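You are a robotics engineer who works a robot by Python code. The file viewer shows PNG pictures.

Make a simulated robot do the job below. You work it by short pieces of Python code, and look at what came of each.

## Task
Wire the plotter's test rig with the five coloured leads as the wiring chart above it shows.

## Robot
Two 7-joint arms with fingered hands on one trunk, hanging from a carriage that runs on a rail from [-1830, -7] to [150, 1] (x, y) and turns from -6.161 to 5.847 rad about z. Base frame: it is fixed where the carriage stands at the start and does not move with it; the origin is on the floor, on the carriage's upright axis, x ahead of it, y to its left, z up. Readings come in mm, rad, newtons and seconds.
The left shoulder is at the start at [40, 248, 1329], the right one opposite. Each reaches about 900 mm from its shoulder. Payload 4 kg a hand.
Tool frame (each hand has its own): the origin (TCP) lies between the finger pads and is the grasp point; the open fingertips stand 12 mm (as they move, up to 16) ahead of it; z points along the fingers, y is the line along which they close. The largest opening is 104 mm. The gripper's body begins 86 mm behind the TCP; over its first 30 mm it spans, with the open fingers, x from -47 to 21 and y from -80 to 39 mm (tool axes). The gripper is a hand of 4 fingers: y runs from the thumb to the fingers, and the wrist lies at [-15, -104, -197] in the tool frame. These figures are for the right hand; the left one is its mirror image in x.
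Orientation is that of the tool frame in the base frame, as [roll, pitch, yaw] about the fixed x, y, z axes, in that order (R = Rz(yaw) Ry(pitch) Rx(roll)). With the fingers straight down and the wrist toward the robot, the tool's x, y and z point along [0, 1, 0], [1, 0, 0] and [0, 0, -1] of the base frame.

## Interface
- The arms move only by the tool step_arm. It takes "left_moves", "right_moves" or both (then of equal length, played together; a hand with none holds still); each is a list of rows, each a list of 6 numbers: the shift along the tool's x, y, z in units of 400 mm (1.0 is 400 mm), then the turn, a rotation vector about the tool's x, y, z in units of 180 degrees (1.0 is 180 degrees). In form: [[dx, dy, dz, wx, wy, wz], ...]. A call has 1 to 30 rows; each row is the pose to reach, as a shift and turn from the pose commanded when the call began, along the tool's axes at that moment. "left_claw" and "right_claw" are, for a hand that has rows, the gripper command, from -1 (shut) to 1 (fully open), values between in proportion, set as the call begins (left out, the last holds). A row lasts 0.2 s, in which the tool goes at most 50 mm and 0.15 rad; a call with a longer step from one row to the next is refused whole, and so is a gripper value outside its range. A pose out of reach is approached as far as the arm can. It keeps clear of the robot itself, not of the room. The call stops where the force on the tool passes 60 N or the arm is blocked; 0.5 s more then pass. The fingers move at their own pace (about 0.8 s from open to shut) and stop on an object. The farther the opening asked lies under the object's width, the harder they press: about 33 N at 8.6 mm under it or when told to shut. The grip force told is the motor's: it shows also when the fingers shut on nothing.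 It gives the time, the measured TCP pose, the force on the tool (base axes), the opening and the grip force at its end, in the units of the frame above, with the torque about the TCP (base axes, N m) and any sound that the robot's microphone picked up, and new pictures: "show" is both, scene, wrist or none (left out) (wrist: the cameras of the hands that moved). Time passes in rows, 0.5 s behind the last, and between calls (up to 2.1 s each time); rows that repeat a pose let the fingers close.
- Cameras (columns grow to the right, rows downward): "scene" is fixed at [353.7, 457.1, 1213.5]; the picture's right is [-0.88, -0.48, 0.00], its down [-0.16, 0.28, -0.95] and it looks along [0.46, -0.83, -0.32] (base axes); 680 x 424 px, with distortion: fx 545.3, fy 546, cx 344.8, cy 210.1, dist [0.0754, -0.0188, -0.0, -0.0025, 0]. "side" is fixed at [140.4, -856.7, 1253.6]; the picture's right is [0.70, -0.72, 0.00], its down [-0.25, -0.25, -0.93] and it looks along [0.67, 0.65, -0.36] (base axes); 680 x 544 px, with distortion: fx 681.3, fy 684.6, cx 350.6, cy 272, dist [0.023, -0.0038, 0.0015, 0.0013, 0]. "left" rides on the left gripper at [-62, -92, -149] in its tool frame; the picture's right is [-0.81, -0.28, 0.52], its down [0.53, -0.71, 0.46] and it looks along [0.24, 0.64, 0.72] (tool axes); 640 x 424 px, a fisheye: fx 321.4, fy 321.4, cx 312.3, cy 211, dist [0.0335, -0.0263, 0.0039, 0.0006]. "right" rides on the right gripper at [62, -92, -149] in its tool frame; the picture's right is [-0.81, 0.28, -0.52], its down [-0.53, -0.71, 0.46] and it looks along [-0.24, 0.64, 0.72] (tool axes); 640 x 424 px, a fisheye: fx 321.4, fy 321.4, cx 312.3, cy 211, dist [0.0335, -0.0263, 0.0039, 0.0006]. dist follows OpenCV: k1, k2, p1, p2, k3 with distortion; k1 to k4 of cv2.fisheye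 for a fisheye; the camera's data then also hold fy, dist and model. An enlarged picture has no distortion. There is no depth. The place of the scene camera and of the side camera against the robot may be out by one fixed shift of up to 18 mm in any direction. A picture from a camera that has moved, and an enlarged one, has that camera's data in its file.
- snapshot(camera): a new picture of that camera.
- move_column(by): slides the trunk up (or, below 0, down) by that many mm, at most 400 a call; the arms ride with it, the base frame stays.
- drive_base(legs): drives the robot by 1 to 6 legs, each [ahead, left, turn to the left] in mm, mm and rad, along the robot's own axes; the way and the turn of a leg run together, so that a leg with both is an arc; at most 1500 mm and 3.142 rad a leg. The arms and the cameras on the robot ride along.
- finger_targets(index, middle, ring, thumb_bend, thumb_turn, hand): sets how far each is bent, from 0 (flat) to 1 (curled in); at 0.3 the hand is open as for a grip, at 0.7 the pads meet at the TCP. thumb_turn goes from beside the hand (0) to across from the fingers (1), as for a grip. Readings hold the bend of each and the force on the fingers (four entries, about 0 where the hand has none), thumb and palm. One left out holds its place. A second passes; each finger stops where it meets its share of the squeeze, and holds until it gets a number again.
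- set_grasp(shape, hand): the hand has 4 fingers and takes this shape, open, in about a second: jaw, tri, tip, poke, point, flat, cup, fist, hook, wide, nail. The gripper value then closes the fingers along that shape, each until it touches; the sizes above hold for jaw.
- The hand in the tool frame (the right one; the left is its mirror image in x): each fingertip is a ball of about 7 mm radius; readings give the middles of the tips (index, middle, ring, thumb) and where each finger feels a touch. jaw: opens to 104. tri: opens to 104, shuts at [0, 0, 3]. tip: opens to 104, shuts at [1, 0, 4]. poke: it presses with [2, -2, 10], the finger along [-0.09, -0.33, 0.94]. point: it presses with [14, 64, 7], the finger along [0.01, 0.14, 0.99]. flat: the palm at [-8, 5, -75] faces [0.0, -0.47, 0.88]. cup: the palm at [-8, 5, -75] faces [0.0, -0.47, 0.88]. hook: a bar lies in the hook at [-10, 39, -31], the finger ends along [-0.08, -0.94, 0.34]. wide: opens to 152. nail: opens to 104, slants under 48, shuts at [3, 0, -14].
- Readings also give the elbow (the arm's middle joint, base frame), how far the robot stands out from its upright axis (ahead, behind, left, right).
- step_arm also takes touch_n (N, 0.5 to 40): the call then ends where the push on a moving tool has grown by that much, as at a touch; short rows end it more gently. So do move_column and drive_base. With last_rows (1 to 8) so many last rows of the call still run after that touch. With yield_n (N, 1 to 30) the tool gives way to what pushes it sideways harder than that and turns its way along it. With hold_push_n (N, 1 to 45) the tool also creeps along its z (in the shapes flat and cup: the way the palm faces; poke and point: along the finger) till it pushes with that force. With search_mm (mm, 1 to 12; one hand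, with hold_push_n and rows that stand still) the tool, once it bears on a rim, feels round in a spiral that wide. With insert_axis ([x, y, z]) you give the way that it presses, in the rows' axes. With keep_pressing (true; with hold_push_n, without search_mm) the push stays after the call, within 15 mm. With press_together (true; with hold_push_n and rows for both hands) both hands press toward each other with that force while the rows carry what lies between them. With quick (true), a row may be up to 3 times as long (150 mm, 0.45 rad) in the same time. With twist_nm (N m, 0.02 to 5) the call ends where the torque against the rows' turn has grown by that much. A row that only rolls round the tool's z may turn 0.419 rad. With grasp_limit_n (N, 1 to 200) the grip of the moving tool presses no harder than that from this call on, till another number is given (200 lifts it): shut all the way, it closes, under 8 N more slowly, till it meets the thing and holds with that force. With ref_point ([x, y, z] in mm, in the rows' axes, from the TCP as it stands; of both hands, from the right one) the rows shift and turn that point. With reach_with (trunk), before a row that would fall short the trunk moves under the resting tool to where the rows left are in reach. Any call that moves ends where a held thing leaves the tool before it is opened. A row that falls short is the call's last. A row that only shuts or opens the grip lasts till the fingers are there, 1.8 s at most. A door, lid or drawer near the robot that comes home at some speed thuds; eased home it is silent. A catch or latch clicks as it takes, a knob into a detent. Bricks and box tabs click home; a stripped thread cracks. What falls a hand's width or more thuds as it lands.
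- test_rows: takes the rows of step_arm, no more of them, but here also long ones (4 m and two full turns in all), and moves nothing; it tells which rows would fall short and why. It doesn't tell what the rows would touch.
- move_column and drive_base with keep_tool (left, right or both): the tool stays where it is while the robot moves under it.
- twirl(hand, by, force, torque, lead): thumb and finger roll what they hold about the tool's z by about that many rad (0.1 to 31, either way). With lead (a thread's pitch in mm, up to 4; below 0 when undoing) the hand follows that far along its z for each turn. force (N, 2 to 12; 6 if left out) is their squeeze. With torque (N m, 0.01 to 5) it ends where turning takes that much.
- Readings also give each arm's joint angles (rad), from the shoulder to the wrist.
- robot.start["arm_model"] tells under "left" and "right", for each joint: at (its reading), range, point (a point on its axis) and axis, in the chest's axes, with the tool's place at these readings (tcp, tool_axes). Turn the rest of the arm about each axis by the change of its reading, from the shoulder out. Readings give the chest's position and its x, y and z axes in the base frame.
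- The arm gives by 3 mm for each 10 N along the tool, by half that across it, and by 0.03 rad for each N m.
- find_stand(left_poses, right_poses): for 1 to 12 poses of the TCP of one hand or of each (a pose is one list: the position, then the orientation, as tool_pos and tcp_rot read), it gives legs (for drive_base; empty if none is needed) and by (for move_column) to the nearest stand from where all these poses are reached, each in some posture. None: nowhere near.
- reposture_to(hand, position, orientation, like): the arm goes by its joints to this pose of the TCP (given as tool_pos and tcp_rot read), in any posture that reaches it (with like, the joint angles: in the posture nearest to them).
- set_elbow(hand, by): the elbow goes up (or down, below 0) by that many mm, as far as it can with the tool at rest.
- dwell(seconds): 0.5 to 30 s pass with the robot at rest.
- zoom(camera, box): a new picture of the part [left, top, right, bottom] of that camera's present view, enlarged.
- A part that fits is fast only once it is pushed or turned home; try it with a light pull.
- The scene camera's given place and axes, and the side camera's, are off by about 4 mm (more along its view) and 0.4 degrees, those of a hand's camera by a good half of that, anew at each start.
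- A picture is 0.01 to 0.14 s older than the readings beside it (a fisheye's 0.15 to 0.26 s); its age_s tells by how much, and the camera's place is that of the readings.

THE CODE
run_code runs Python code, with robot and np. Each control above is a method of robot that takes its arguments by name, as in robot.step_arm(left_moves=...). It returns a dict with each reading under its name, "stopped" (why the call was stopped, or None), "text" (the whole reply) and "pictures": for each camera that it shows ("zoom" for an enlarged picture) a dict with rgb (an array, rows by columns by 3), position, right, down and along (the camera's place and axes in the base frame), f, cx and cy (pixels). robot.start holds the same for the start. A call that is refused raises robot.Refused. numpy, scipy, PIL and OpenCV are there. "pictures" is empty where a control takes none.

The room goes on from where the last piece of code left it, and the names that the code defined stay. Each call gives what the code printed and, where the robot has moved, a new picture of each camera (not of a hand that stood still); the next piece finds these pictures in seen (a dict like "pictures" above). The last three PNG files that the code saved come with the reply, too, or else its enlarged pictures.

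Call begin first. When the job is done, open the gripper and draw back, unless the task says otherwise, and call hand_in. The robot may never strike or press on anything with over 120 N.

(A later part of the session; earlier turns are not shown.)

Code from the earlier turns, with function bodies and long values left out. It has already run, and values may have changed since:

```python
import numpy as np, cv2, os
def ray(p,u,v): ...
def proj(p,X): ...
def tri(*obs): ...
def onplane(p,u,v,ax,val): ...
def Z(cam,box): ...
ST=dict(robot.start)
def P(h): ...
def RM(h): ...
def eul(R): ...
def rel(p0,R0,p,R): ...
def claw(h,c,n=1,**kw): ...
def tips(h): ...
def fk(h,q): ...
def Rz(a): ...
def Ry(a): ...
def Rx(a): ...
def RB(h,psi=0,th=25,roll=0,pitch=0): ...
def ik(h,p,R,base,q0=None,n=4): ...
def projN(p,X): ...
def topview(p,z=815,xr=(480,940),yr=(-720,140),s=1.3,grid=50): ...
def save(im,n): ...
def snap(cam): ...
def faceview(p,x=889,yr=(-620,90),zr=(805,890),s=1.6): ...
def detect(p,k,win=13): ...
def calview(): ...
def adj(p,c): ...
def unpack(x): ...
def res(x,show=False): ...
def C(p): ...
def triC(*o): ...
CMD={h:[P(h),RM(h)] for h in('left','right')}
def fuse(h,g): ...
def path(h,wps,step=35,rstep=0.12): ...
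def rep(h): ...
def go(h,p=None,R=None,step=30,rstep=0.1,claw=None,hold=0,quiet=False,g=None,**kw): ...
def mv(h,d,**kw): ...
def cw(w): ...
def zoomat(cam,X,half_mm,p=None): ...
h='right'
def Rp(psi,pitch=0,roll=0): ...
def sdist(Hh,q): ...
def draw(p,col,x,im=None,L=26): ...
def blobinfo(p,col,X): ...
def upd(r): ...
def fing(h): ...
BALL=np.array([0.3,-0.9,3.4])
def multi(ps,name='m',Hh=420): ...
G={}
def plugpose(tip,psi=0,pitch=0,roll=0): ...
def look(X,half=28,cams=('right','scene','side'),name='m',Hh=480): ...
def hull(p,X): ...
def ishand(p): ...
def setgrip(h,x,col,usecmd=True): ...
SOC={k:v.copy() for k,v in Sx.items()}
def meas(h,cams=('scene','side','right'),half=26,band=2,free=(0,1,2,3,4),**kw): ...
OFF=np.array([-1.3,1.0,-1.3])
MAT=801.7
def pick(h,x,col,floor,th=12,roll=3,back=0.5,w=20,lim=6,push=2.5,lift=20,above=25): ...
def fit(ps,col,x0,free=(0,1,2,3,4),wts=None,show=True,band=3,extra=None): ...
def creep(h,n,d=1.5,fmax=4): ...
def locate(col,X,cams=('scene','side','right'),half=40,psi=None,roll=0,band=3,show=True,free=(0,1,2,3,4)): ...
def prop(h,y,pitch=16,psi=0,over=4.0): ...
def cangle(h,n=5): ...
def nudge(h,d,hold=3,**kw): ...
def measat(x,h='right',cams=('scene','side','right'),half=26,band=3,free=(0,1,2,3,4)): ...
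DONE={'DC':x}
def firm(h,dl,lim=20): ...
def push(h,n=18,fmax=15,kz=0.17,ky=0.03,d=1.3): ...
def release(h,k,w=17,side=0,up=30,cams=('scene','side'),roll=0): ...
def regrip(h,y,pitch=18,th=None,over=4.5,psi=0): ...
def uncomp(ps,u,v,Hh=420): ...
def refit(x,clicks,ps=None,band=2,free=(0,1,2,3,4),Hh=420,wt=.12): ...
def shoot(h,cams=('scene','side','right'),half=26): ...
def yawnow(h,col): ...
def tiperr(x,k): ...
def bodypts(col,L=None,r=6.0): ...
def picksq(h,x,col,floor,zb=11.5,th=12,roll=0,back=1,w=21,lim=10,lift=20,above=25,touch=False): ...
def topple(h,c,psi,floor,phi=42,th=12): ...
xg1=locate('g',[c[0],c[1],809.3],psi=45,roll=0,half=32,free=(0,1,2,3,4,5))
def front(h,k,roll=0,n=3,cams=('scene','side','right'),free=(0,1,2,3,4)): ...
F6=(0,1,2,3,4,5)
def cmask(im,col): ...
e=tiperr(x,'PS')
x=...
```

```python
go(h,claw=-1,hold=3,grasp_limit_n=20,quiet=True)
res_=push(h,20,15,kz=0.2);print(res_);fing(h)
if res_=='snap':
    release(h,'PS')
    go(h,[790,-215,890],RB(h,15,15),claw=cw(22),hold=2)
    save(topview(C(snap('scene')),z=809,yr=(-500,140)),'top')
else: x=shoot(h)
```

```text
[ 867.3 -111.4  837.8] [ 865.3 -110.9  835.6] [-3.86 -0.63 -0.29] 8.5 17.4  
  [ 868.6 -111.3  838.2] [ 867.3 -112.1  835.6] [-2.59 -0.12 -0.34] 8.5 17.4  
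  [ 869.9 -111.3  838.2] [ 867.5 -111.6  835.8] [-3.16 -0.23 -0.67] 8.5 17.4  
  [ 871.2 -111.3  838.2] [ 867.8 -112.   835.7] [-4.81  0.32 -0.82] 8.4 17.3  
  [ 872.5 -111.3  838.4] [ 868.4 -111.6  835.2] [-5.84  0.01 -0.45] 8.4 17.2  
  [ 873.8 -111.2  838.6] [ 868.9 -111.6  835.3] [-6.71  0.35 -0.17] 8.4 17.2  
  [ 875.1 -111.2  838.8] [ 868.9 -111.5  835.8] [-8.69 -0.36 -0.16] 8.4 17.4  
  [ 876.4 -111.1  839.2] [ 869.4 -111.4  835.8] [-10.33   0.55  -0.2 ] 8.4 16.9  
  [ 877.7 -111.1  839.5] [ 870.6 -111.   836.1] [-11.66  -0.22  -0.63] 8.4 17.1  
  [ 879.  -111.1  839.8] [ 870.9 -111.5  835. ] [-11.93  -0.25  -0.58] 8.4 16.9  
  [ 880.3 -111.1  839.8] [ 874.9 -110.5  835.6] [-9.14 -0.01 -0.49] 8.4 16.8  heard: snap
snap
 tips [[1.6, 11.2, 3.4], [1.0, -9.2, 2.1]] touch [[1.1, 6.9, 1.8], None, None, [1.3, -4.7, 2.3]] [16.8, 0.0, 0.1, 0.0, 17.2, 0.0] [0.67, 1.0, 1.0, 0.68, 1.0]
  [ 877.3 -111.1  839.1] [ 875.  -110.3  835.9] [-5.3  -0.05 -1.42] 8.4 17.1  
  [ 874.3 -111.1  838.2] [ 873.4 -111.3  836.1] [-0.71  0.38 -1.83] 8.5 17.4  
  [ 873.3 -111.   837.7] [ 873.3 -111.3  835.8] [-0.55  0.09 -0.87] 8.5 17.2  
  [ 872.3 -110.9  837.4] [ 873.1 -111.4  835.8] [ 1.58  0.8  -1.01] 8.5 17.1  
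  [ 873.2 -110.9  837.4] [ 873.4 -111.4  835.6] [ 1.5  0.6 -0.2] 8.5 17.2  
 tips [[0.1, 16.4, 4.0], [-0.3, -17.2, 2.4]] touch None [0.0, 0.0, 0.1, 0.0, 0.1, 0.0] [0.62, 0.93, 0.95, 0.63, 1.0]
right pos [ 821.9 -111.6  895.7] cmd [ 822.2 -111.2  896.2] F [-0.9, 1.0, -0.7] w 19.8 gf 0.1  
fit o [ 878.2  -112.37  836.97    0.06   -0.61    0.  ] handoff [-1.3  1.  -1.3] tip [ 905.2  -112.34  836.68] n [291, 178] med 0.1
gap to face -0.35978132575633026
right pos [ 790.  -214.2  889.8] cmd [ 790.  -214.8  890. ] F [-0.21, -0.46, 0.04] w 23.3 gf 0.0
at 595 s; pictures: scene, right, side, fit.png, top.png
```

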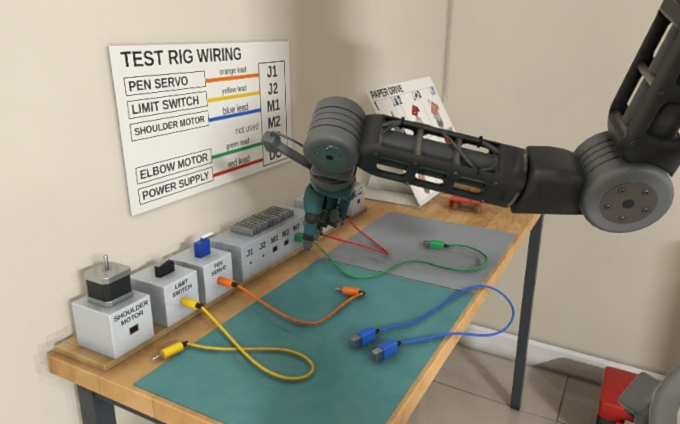

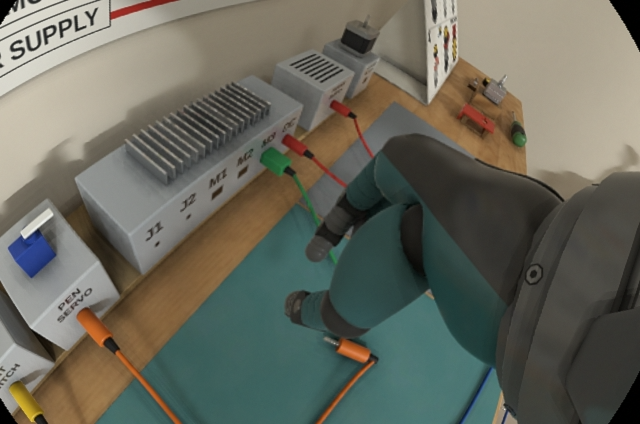

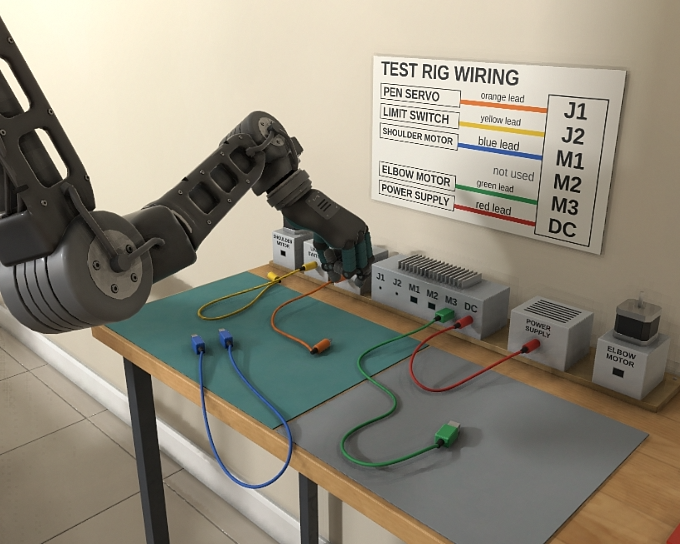

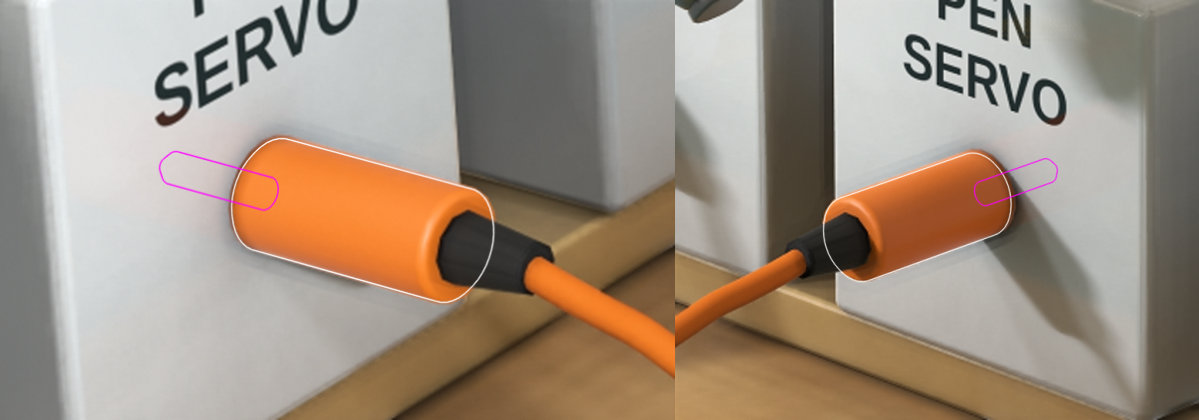

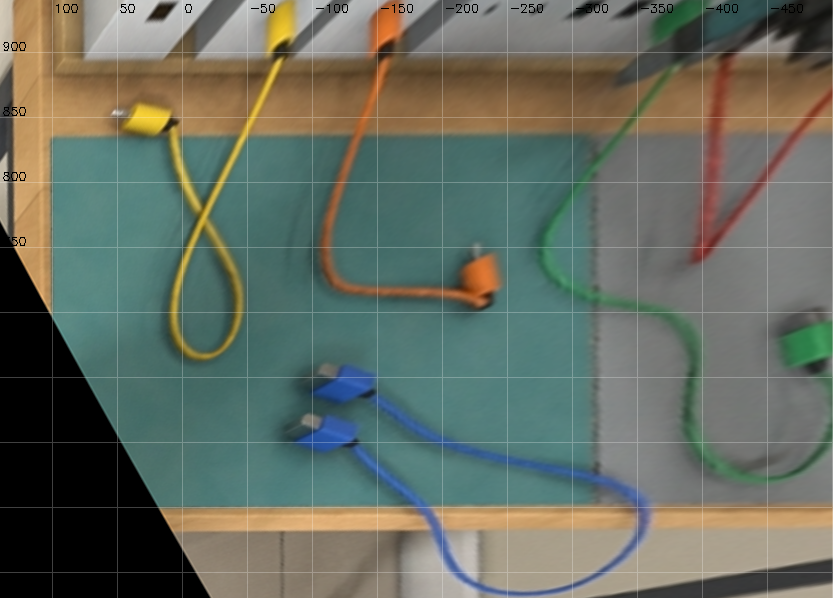

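```python
xo2=locate('o',[732,-229,809.3],psi=5,half=30,show=False)
ok=pick(h,xo2,'o',MAT,roll=2)
if ok:
    x=meas(h,band=3.5,show=False);setgrip(h,x,'o')
    go(h,*plugpose([820,-185,840],0,10),step=12,quiet=True)
    out=regrip(h,-158,th=34,pitch=22,over=5)
```

```text
[[722.2, -222.2, 809.3], [731.5, -219.2, 809.3], [721.9, -228.6, 809.3]]
fit o [ 724.4  -227.3   809.56   11.55   -0.01    0.  ] handoff [-3.02 10.07  5.61] tip [ 750.85 -221.9   809.55] n [237, 179, 208] med 0.06
right pos [ 723.5 -227.6  817.1] cmd [ 721.8 -227.6  817.4] F [1.0, 0.7, 0.8] w 20.5 gf 0.0  
right pos [ 722.3 -227.   814.5] cmd [ 721.8 -227.6  814.5] F [0.5, -0.1, 0.6] w 20.5 gf 0.1 STOP: stopped in row 7 (right hand): the force on the tool changed by as much as was asked; the commanded pose now lies on the row's line, as far along as the tool got 
 tips [[0.5, 16.7, 3.9], [0.5, -17.8, 3.7]] touch [[-5.2, 17.9, 11.5], None, None, None] [0.7, 0.0, 0.1, 0.0, 0.0, 0.0] [0.62, 0.93, 0.95, 0.62, 1.0]
right pos [ 722.2 -226.9  814.6] cmd [ 722.2 -226.9  814.6] F [-0.35, -0.38, 2.57] w 4.9 gf 5.9  
 tips [[0.4, 10.1, 5.2], [0.2, -10.9, 2.9]] touch [[1.0, 6.6, 5.9], None, None, [0.7, -6.3, 5.1]] [6.7, 0.0, 0.0, 0.0, 6.5, 0.1] [0.66, 1.0, 1.0, 0.68, 1.0]
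right pos [ 721.5 -227.2  834.1] cmd [ 722.2 -226.9  834.6] F [0.1, -0.1, -0.4] w 4.8 gf 6.3  
 tips [[0.4, 10.1, 5.2], [0.2, -10.9, 2.9]] touch [[1.1, 6.2, 5.6], None, None, [-0.1, -6.2, 5.0]] [5.5, 0.1, 0.0, 0.0, 5.6, 0.0] [0.66, 1.0, 1.0, 0.68, 1.0]
fit o [ 724.28 -227.97  827.77   11.53   -1.91    0.  ] handoff [-0.91  1.21 -1.18] tip [ 750.72 -222.57  826.87] n [131, 64, 207] med 0.17
in hand: centre [0.38 1.71 7.  ] tip [26.59  1.73 13.49] axis [0.97 0.   0.24]
right pos [ 877.6 -157.3  818.7] cmd [ 878.2 -156.5  819.3] F [-0.3, 0.5, -1.1] w 4.8 gf 6.3  
 tips [[0.4, 10.1, 5.2], [0.2, -10.9, 2.9]] touch [[0.8, 5.4, 5.6], None, None, [0.1, -6.1, 4.9]] [5.4, 0.0, 0.0, 0.0, 5.6, 0.1] [0.66, 1.0, 1.0, 0.68, 1.0]
right pos [ 878.  -157.2  812.7] cmd [ 878.3 -156.5  812.7] F [0.2, 0.9, 0.8] w 18.4 gf 0.0 STOP: stopped in row 12 (right hand): the force on the tool changed by as much as was asked; the commanded pose now lies on the row's line, as far along as the tool got 
 tips [[0.6, 16.3, 3.9], [0.6, -16.5, 3.0]] touch [None, None, None, [-5.7, -18.4, 11.6]] [0.0, 0.0, 0.1, 0.0, 0.4, 0.0] [0.63, 0.93, 0.95, 0.64, 1.0]
fit o [ 883.21 -155.14  811.38    6.5    22.77    0.  ] handoff [-1.49 -0.29 -2.22] tip [ 907.95 -152.32  821.83] n [135, 23, 339] med 0.08
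plug-ball in plug axes [ 1.83  1.86 -0.77]
at 617 s; pictures: scene, right, side, fit.png
```

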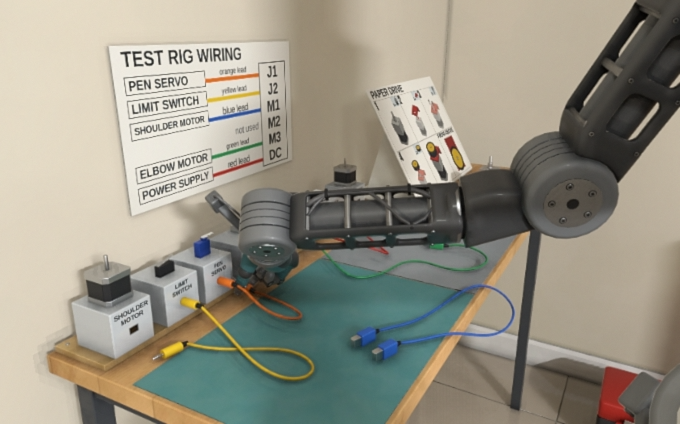

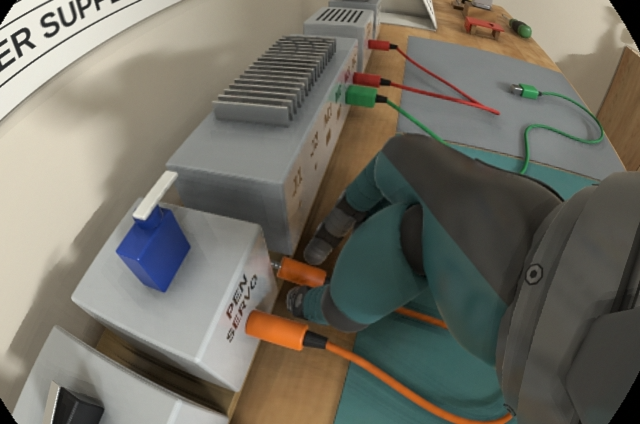

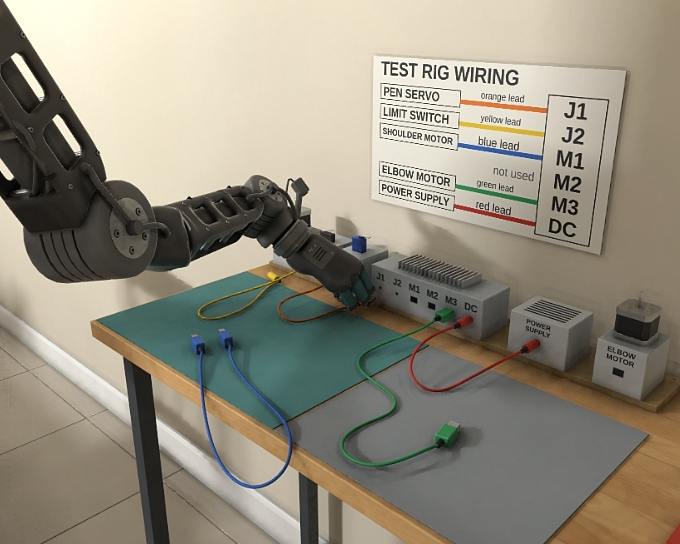

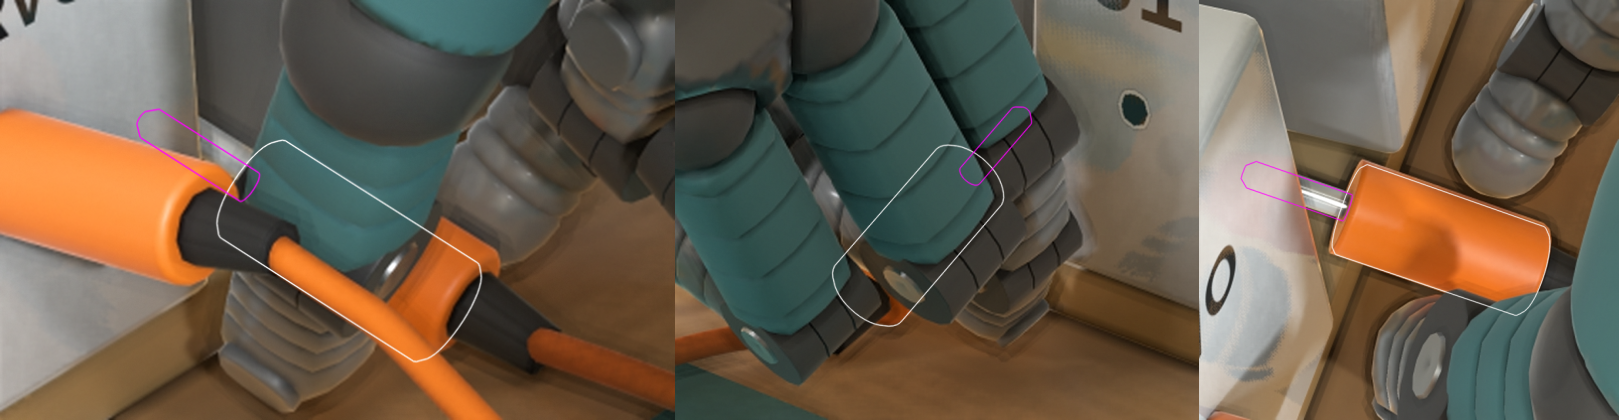

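```python
mv(h,[0.5,0.3,0.3],quiet=True)
go(h,claw=-1,hold=6,grasp_limit_n=10,quiet=True);cangle(h,3)
mv(h,[-3,-2,6],step=2,hold=1);cangle(h,3)
mv(h,[-30,-20,20],step=6,hold=1)
G['c']=np.array([2.5,0,1.5]);G['R']=CMD[h][1].T@Rp(2,22,0);G['tip']=G['c']+G['R'][:,0]*27
go(h,*plugpose(SOC['J1']+[-14,0,0],0,0,0),step=6,rstep=.06,hold=2)
x=meas(h,band=3.5)
```

```text
touch [[1.3, 6.0, 3.8], [0.1, -5.9, 3.1]] tips [[1.5, 11.4, 4.0], [0.1, -12.2, 3.2]] ang [-2. -1.] w 6.8 N 4.8
right pos [ 875.8 -158.6  819.3] cmd [ 875.8 -158.2  819. ] F [0.1, -1.0, 0.3] w 6.8 gf 4.4  
 touch [[1.5, 6.5, 3.7], [-0.1, -6.3, 2.8]] tips [[1.5, 11.4, 4.0], [0.1, -12.2, 3.2]] ang [-3. -4.] w 6.8 N 4.8
right pos [ 845.4 -179.7  838.2] cmd [ 845.7 -178.6  838.8] F [0.4, -0.2, 0.0] w 6.8 gf 4.5  
right pos [ 847.3 -187.7  838.6] cmd [ 847.4 -187.5  837.9] F [-0.21, -0.05, -0.15] w 6.8 gf 4.4  
fit o [ 849.52 -189.24  836.03   -2.55   -4.84    0.  ] handoff [-1.78  0.25 -1.92] tip [ 876.4  -190.43  833.75] n [90, 96, 246] med 0.11
at 627 s; pictures: scene, right, side, fit.png
```

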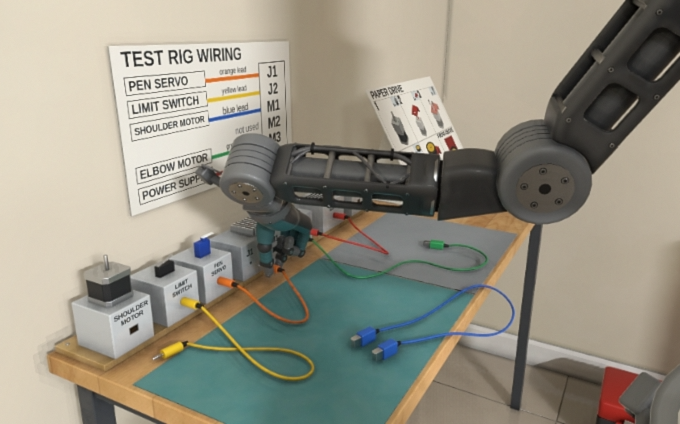

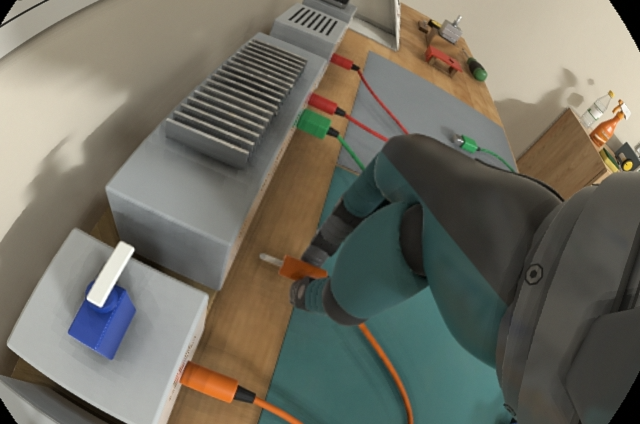

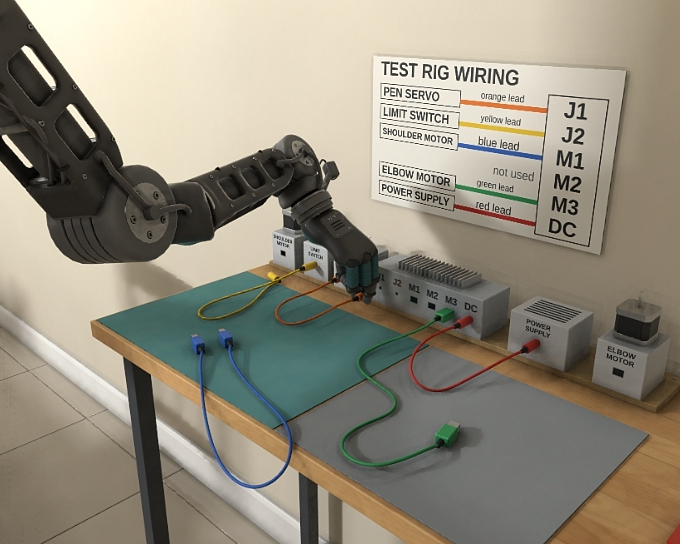

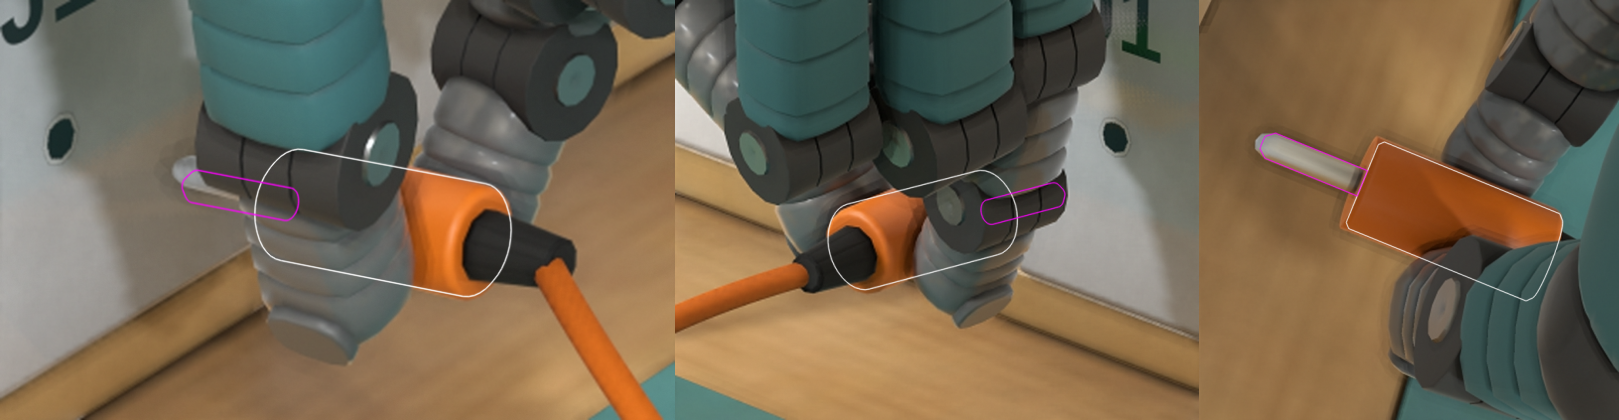

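```python
x=refit(x,[('tip',190,172),('tip',1268,147),('back',561,265),('back',803,276)]);setgrip(h,x,'o')
go(h,claw=-1,hold=5,grasp_limit_n=14,quiet=True);cangle(h,2)
go(h,*plugpose(SOC['J1']+[-7,0,0],0,0,x[5]),step=4,rstep=.04,quiet=True,g=0)
go(h,*plugpose(SOC['J1']+[-2.5,0,0],0,0,x[5]),step=1.5,hold=2,touch_n=2)
x=shoot(h)
```

```text
fit o [ 849.49 -188.98  836.53   -0.37   -0.67    0.  ] handoff [-1.93  0.25 -1.9 ] tip [ 876.49 -189.15  836.22] n [89, 83, 243] med 0.12
click res [ 0.1  -0.12  1.02  0.05 -0.3  -0.22  0.2  -0.79]
in hand: centre [1.78 1.44 1.8 ] tip [28.1   0.5   7.77] axis [ 0.97 -0.03  0.22]
 touch [[0.8, 7.0, 3.5], [0.0, -6.2, 3.5]] tips [[1.5, 11.4, 4.0], [0.1, -10.5, 2.8]] ang [-6.  9.] w 7.4 N 6.0
right pos [ 859.2 -187.1  837.7] cmd [ 859.6 -186.1  838.4] F [-0.16, -0.1, -0.52] w 7.4 gf 6.6
at 632 s; pictures: scene, right, side, fit.png
```

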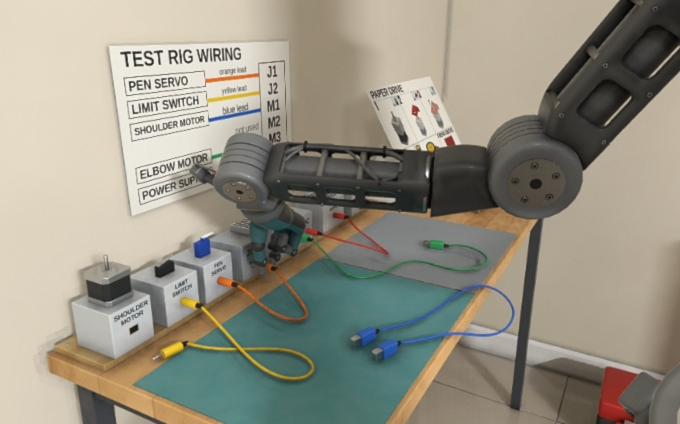

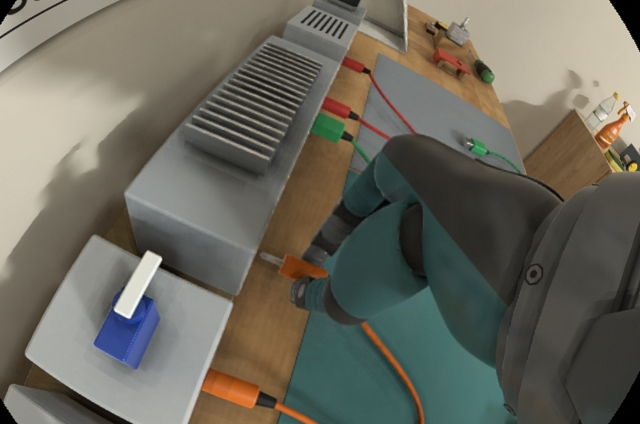

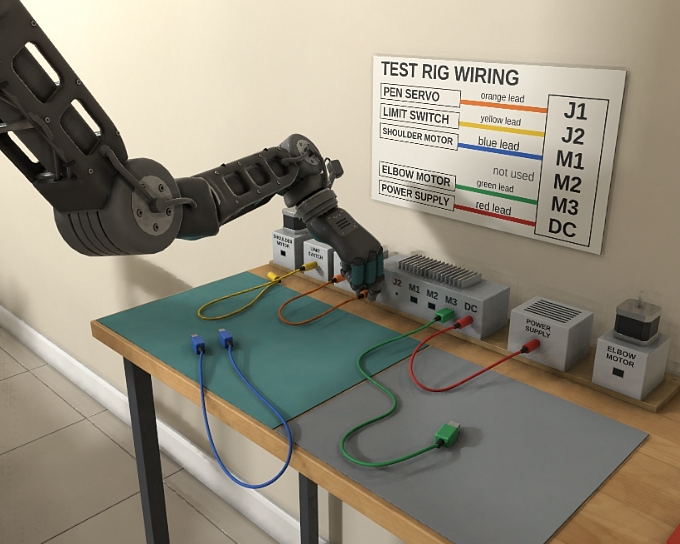

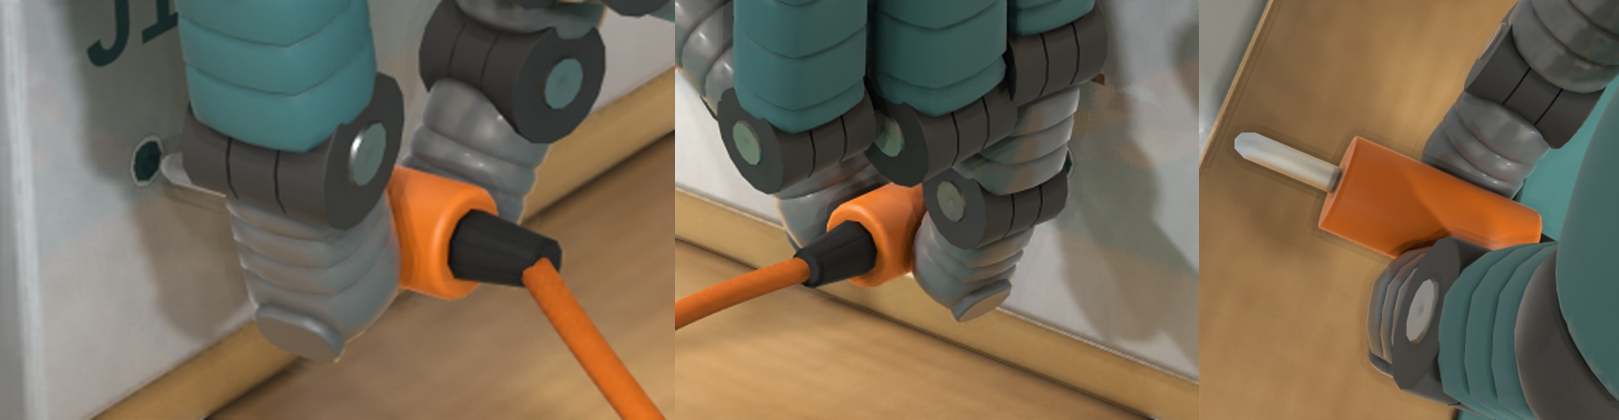

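```python
x=refit(x,[('tip',179,169),('tip',1247,145),('back',545,264),('back',806,269)]);setgrip(h,x,'o')
e=tiperr(x,'J1');print(e)
if np.hypot(e[1],e[2])<2:
    nudge(h,[0,-e[1],-e[2]],hold=1);G['zc']=0
    print(push(h,7,2,d=1.1));x=shoot(h)
```

```text
fit o [ 862.03 -188.04  836.86   -0.85   -0.25    0.  ] handoff [-0.66  0.07 -2.82] tip [ 889.03 -188.44  836.74] n [92, 97, 244] med 0.1
click res [ 0.15 -0.18  1.13  0.05 -0.33 -0.12 -0.2  -0.68]
in hand: centre [2.1  1.9  2.01] tip [28.4   1.37  8.09] axis [ 0.97 -0.02  0.22]
[-2.16 -0.87 -0.26]
  [ 859.6 -185.2  838.6] [ 858.9 -185.7  838.2] [-0.1  0.5  0.3] 7.4 6.1  
  [ 860.7 -185.2  838.6] [ 858.7 -186.1  837.3] [-0.11  0.05 -0.34] 7.4 6.1  
  [ 861.8 -185.2  838.7] [ 861.6 -184.7  839.2] [ 0.28  0.26 -0.02] 7.4 6.0  
  [ 862.9 -185.2  838.7] [ 862.7 -186.2  838. ] [-0.2   0.2   0.05] 7.0 6.1  
  [ 864.  -185.2  838.7] [ 862.7 -186.3  837.9] [-0.25  0.02 -0.15] 7.0 6.2  
  [ 865.1 -185.2  838.7] [ 864.9 -185.3  838.2] [-0.65 -0.18 -0.54] 7.0 6.2  
  [ 866.2 -185.2  838.8] [ 865.2 -185.   838. ] [-1.28 -0.27 -0.25] 6.9 6.4  
  [ 867.3 -185.2  838.9] [ 866.5 -186.8  839.1] [-2.22 -0.8  -0.4 ] 7.1 14.0  
force
at 639 s; pictures: scene, right, side, fit.png
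```

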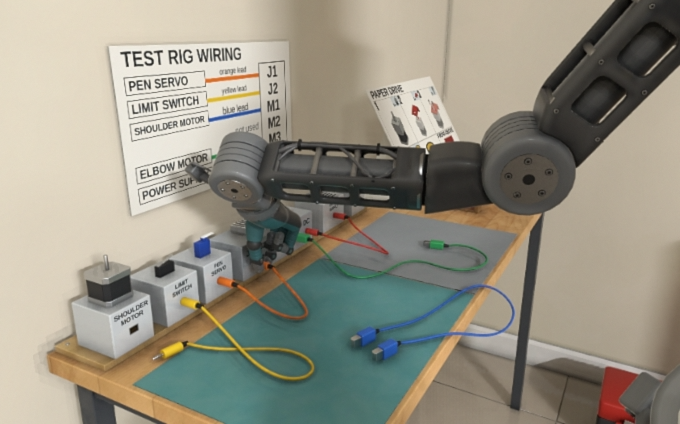

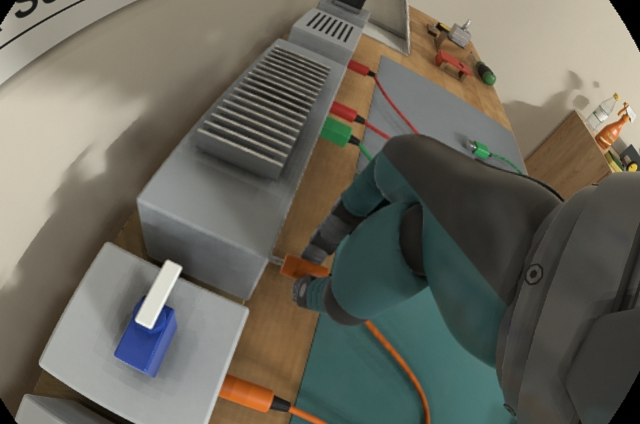

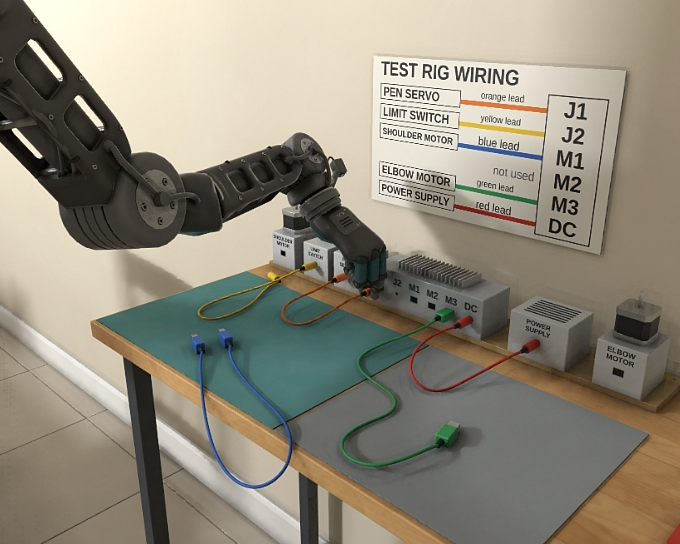

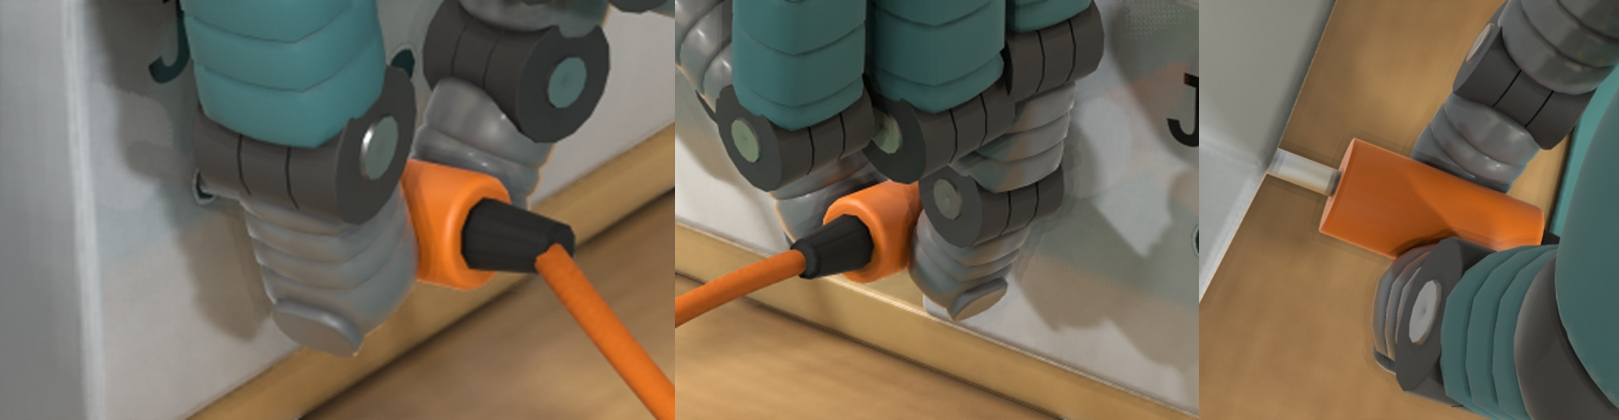

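```python
go(h,claw=-1,hold=3,grasp_limit_n=20,quiet=True)
res_=push(h,20,15,kz=0.17);print(res_);fing(h)
if res_=='snap': release(h,'J1')
else: x=shoot(h)
```

```text
[ 868.6 -185.2  838.9] [ 867.4 -185.9  838. ] [-2.45 -0.27 -0.41] 6.4 17.7  
  [ 869.9 -185.1  839.1] [ 867.7 -185.7  838.3] [-3.45 -0.18 -0.17] 6.3 19.5  
  [ 871.2 -185.1  839.2] [ 869.  -185.7  838.7] [-2.81 -0.2  -0.5 ] 6.3 19.8  
  [ 872.5 -185.1  839.2] [ 870.3 -186.   839.3] [-4.74 -0.62 -0.55] 6.3 19.7  
  [ 873.8 -185.1  839.4] [ 870.8 -185.9  839. ] [-4.85 -0.99 -0.5 ] 6.3 19.8  
  [ 875.1 -185.1  839.5] [ 871.7 -186.1  837.8] [-6.53 -0.75 -0.44] 6.3 20.1  
  [ 876.4 -185.   839.8] [ 872.1 -186.2  837.9] [-7.63 -0.37 -0.41] 6.3 20.0  
  [ 877.7 -185.   839.9] [ 871.9 -185.3  837.9] [-8.95 -0.3  -0.44] 6.3 20.0  
  [ 879.  -184.9  840.2] [ 872.2 -185.3  837.6] [-9.48 -1.04 -0.07] 6.3 19.8  
  [ 880.3 -184.9  840.3] [ 873.  -186.1  835.8] [-11.21  -0.08  -0.24] 6.3 19.7  
  [ 881.6 -184.9  840.5] [ 874.6 -184.7  838. ] [-8.96 -0.98 -0.86] 6.3 20.0  heard: snap
snap
 tips [[1.5, 11.4, 4.0], [-0.2, -10.2, 1.8]] touch [[1.5, 6.9, 2.7], None, None, [-0.4, -4.2, 1.8]] [20.0, 0.0, 0.1, 0.0, 19.3, 0.1] [0.66, 1.0, 1.0, 0.68, 1.0]
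  [ 878.6 -185.2  839.8] [ 874.6 -184.6  839. ] [-4.39  0.08 -1.41] 6.4 19.8  
  [ 876.  -185.1  838.8] [ 874.3 -184.4  839. ] [-1.86 -0.18 -1.66] 6.4 20.0  
  [ 874.4 -185.2  838.3] [ 874.2 -184.9  839.1] [ 0.04 -0.86 -1.31] 6.5 9.4  
  [ 873.4 -185.5  838. ] [ 874.2 -185.3  837.6] [ 2.38 -0.77 -1.28] 6.1 18.8  
  [ 874.3 -185.5  838. ] [ 873.2 -186.4  836.8] [ 0.6 -1.7 -0.2] 6.4 8.9  
 tips [[1.1, 16.2, 5.4], [-0.1, -16.1, 2.8]] touch None [0.1, 0.1, 0.0, 0.0, 0.0, 0.0] [0.61, 0.93, 0.95, 0.63, 1.0]
right pos [ 824.7 -185.4  896.2] cmd [ 823.3 -185.6  897. ] F [0.2, -0.5, -0.2] w 16.7 gf 0.0  
fit o [ 877.56 -187.02  837.21   -0.86   -1.01    0.  ] handoff [-1.3  1.  -1.3] tip [ 904.55 -187.42  836.74] n [203, 176] med 0.06
gap to face 0.6331594498193454
at 663 s; pictures: scene, right, side, fit.png
```

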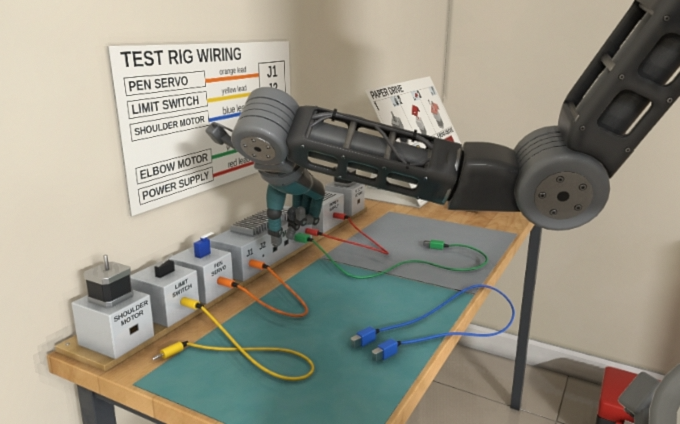

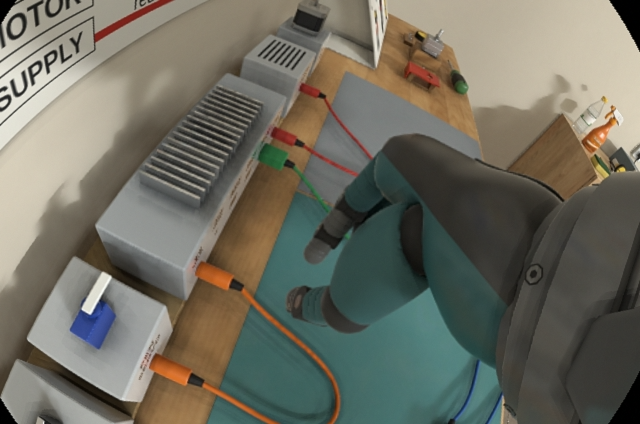

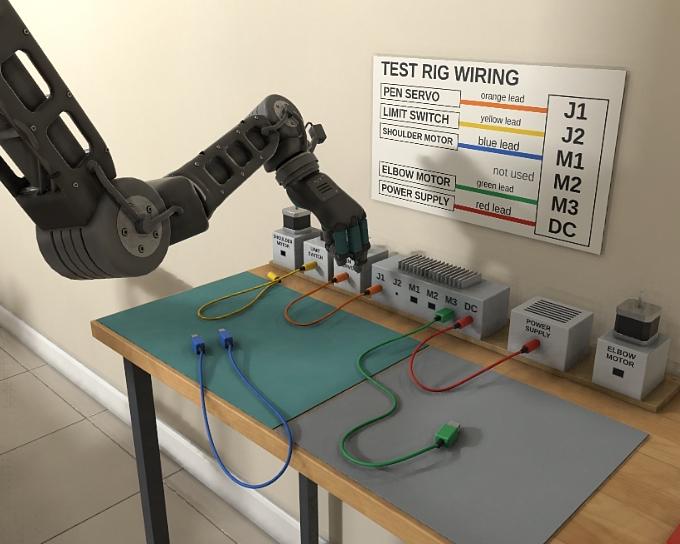

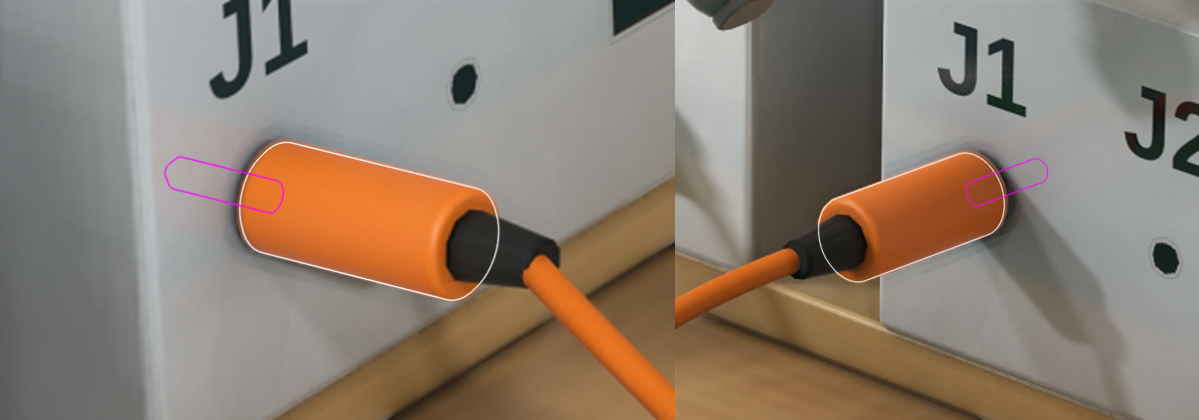

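```python
def reseat(h,k,col,w=17,f=9,th=18,roll=0):
    G['col']=col;R=RB(h,0,th,1);c=SOC[k]+[-14.5,0,-0.5]+OFF*[1,.6,.6]
    go(h,c-R@BALL+[-4,0,28],R,claw=cw(w),grasp_limit_n=200,quiet=True)
    r=go(h,c-R@BALL,R,step=3,touch_n=2.5,hold=1)
    if r['stopped']:fing(h);return
    go(h,claw=-1,hold=5,grasp_limit_n=14,quiet=True);cangle(h,1);G['zc']=0
    print(push(h,10,f,kz=.15))
    letgo(h,k,w)
def letgo(h,k,w=17,up=30):
    F=np.array(ST.get(h+'_mean force') if ST['_mean'] else ST[h+'_force'])
    for i in range(5):
        if F[0]>-3:break
        r,F=nudge(h,[max(-3,(F[0]+1.5)*.6),np.clip(F[1]*.3,-.6,.6),np.clip(F[2]*.3-.4,-1,1)])
    claw(h,cw(w),5,grasp_limit_n=200);CMD[h][0]=(CMD[h][0]+P(h))/2;fing(h)
    mv(h,[-6,0,up],step=4,touch_n=4,quiet=True);mv(h,[-45,0,30],hold=1)
    x=measat(np.r_[SOC[k]+[-13,0,0],0,0,0],cams=('scene','side'));DONE[k]=x;print('gap to face',SOC[k][0]-x[0]-13)
reseat(h,'J1','o')
```

```text
right pos [ 872.8 -187.3  839.4] cmd [ 873.7 -187.8  839. ] F [-0.2, 0.0, -0.5] w 16.7 gf 0.1  
 touch [[0.7, 4.1, 4.6], [0.3, -7.3, 3.0]] tips [[1.3, 9.3, 4.2], [-0.2, -12.0, 2.7]] ang [4. 4.] w 4.6 N 13.8
  [ 875.  -187.8  839. ] [ 873.1 -187.6  839.2] [-2.26  0.05  0.38] 4.3 13.7  
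  [ 876.3 -187.7  839.3] [ 873.2 -187.3  838.9] [-3.71 -0.52  0.45] 4.2 14.2  
  [ 877.6 -187.7  839.5] [ 873.7 -188.6  838.3] [-5.71 -0.5   0.65] 4.2 14.2  
  [ 878.9 -187.6  839.8] [ 874.2 -188.7  838.1] [-7.77 -0.75  0.6 ] 4.2 14.2  
  [ 880.2 -187.5  840.1] [ 874.2 -188.7  838.3] [-8.91 -0.74  0.24] 4.2 13.9  
  [ 881.5 -187.5  840.3] [ 875.1 -186.9  838.8] [-8.55 -0.34  0.46] 4.2 14.2  
  [ 882.8 -187.5  840.3] [ 875.6 -186.9  839.6] [-11.24  -0.13   1.12] 4.2 13.9  
force
  [ 879.8 -187.5  840.3] [ 875.4 -187.4  839.8] [-6.81 -0.66 -0.56] 4.4 14.1  
  [ 876.8 -187.7  839.7] [ 873.8 -187.9  839.8] [-3.64  0.33  0.4 ] 4.4 13.5  
  [ 875.6 -187.6  839.4] [ 873.6 -187.8  840. ] [-2.25 -0.6  -0.34] 4.3 13.9  
 tips [[-0.4, 16.0, 4.4], [0.6, -17.6, 3.1]] touch None [0.1, 0.0, 0.0, 0.0, 0.1, 0.0] [0.62, 0.93, 0.95, 0.63, 1.0]
right pos [ 824.7 -188.4  900.2] cmd [ 824.1 -188.   899.9] F [0.6, 0.5, 0.3] w 17.8 gf 0.0  
fit o [ 878.57 -187.28  837.07    0.37   -0.52    0.  ] handoff [-1.3  1.  -1.3] tip [ 905.57 -187.11  836.83] n [198, 206] med 0.06
gap to face -0.37570520700091947
at 684 s; pictures: scene, right, side, fit.png
```

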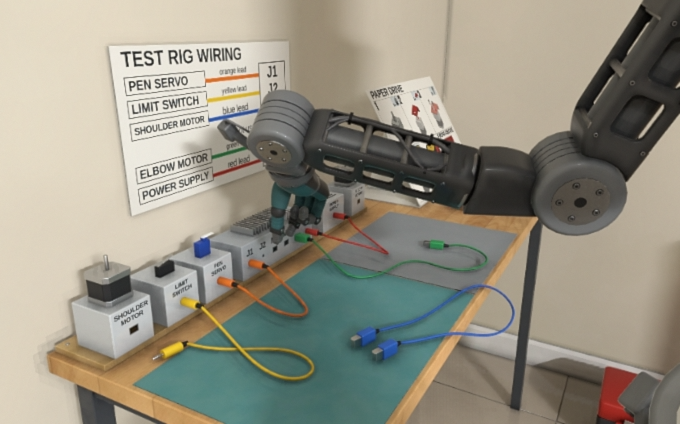

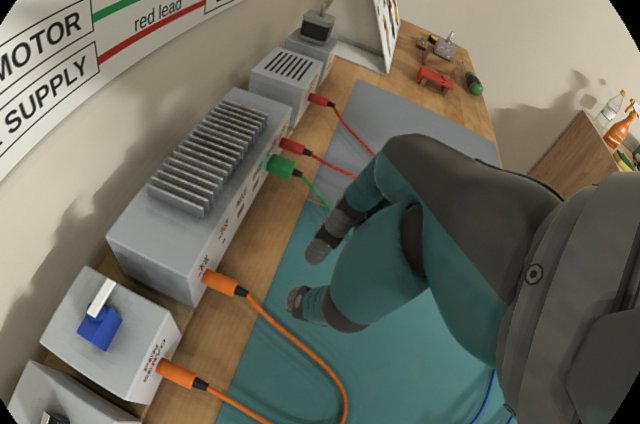

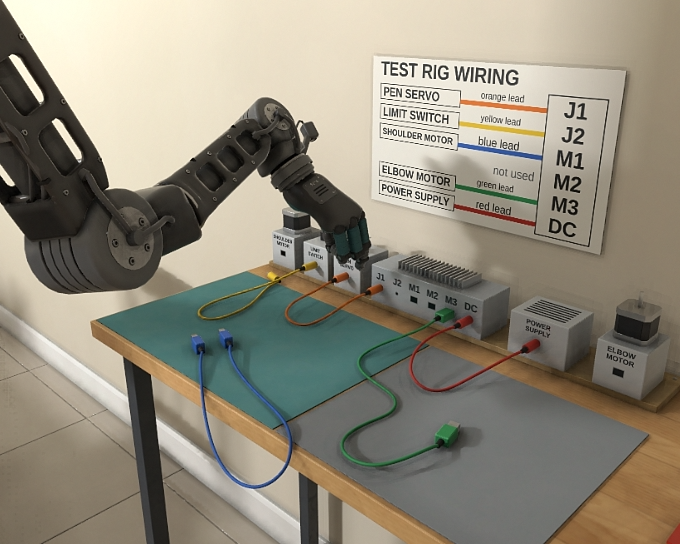

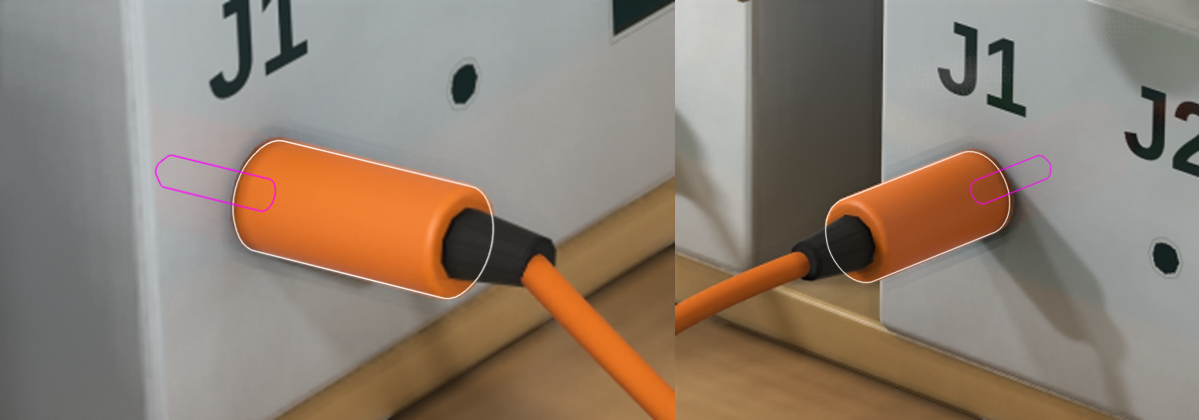

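```python
reseat(h,'M3','g',w=20.5,f=12)
go(h,[690,-460,890],RB(h,20,15),claw=cw(25),hold=2)
xg1=locate('g',xg1[:3],psi=xg1[3],roll=0,half=30,free=F6)
```

```text
right pos [ 874.5 -323.9  839.5] cmd [ 874.6 -323.8  839. ] F [0.8, 0.1, 0.1] w 21.0 gf 0.0  
 touch [[1.5, 9.4, 4.7], [-0.2, -7.8, 2.5]] tips [[1.8, 13.4, 3.5], [0.2, -13.1, 2.6]] ang [17. -1.] w 12.0 N 13.2
  [ 875.9 -323.8  839. ] [ 874.1 -323.8  837.6] [-1.57  0.28 -0.04] 11.9 13.1  
  [ 877.2 -323.8  839.2] [ 875.8 -324.1  839.4] [-3.77  0.19 -0.06] 11.9 13.1  
  [ 878.5 -323.7  839.6] [ 876.3 -324.2  839.2] [-6.03  1.06  0.77] 12.0 13.0  
  [ 879.8 -323.6  839.9] [ 875.7 -324.   840.2] [-7.36  1.47  1.46] 12.0 12.8  
  [ 881.1 -323.6  840.1] [ 875.9 -323.9  839.9] [-8.63  1.01  0.95] 13.1 13.0  
  [ 882.4 -323.6  840.3] [ 875.8 -324.4  839.1] [-11.02   1.38   1.98] 13.1 12.5  
  [ 883.7 -323.5  840.7] [ 876.  -324.3  839. ] [-13.48   1.12   2.13] 13.1 12.8  
force
  [ 880.7 -323.1  840.9] [ 875.3 -324.1  839.1] [-9.24  0.92  0.36] 13.1 12.4  
  [ 877.7 -322.9  840.6] [ 874.5 -323.8  838.9] [-6.29 -0.27 -1.55] 13.0 13.0  
  [ 874.9 -323.   839.7] [ 874.  -322.9  840.1] [ 0.03 -0.4  -0.29] 12.7 13.4  
 tips [[0.9, 17.5, 3.7], [0.2, -19.1, 3.1]] touch None [0.0, 0.1, 0.0, 0.0, 0.0, 0.0] [0.61, 0.93, 0.95, 0.62, 1.0]
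right pos [ 824.2 -323.   901.2] cmd [ 824.  -322.7  900.1] F [-0.1, -1.2, -1.0] w 21.3 gf 0.0  
fit g [ 878.67 -323.61  837.68    2.42   -2.17    0.  ] handoff [-1.3  1.  -1.3] tip [ 904.82 -322.51  836.69] n [255, 323] med 0.14
gap to face 0.16188619740898957
right pos [ 690.5 -460.6  889.5] cmd [ 690.1 -460.2  889.9] F [-0.24, -0.06, -0.18] w 25.4 gf 0.0  
[[673.7, -480.3, 809.9], [674.8, -480.5, 809.9]]
fit g [ 673.43 -480.65  809.91   12.16   -0.39   -0.03] handoff [-1.3  1.  -1.3] tip [ 699.04 -475.13  809.73] n [254, 321, 0] med 0.08
at 710 s; pictures: scene, right, side, fit.png
```

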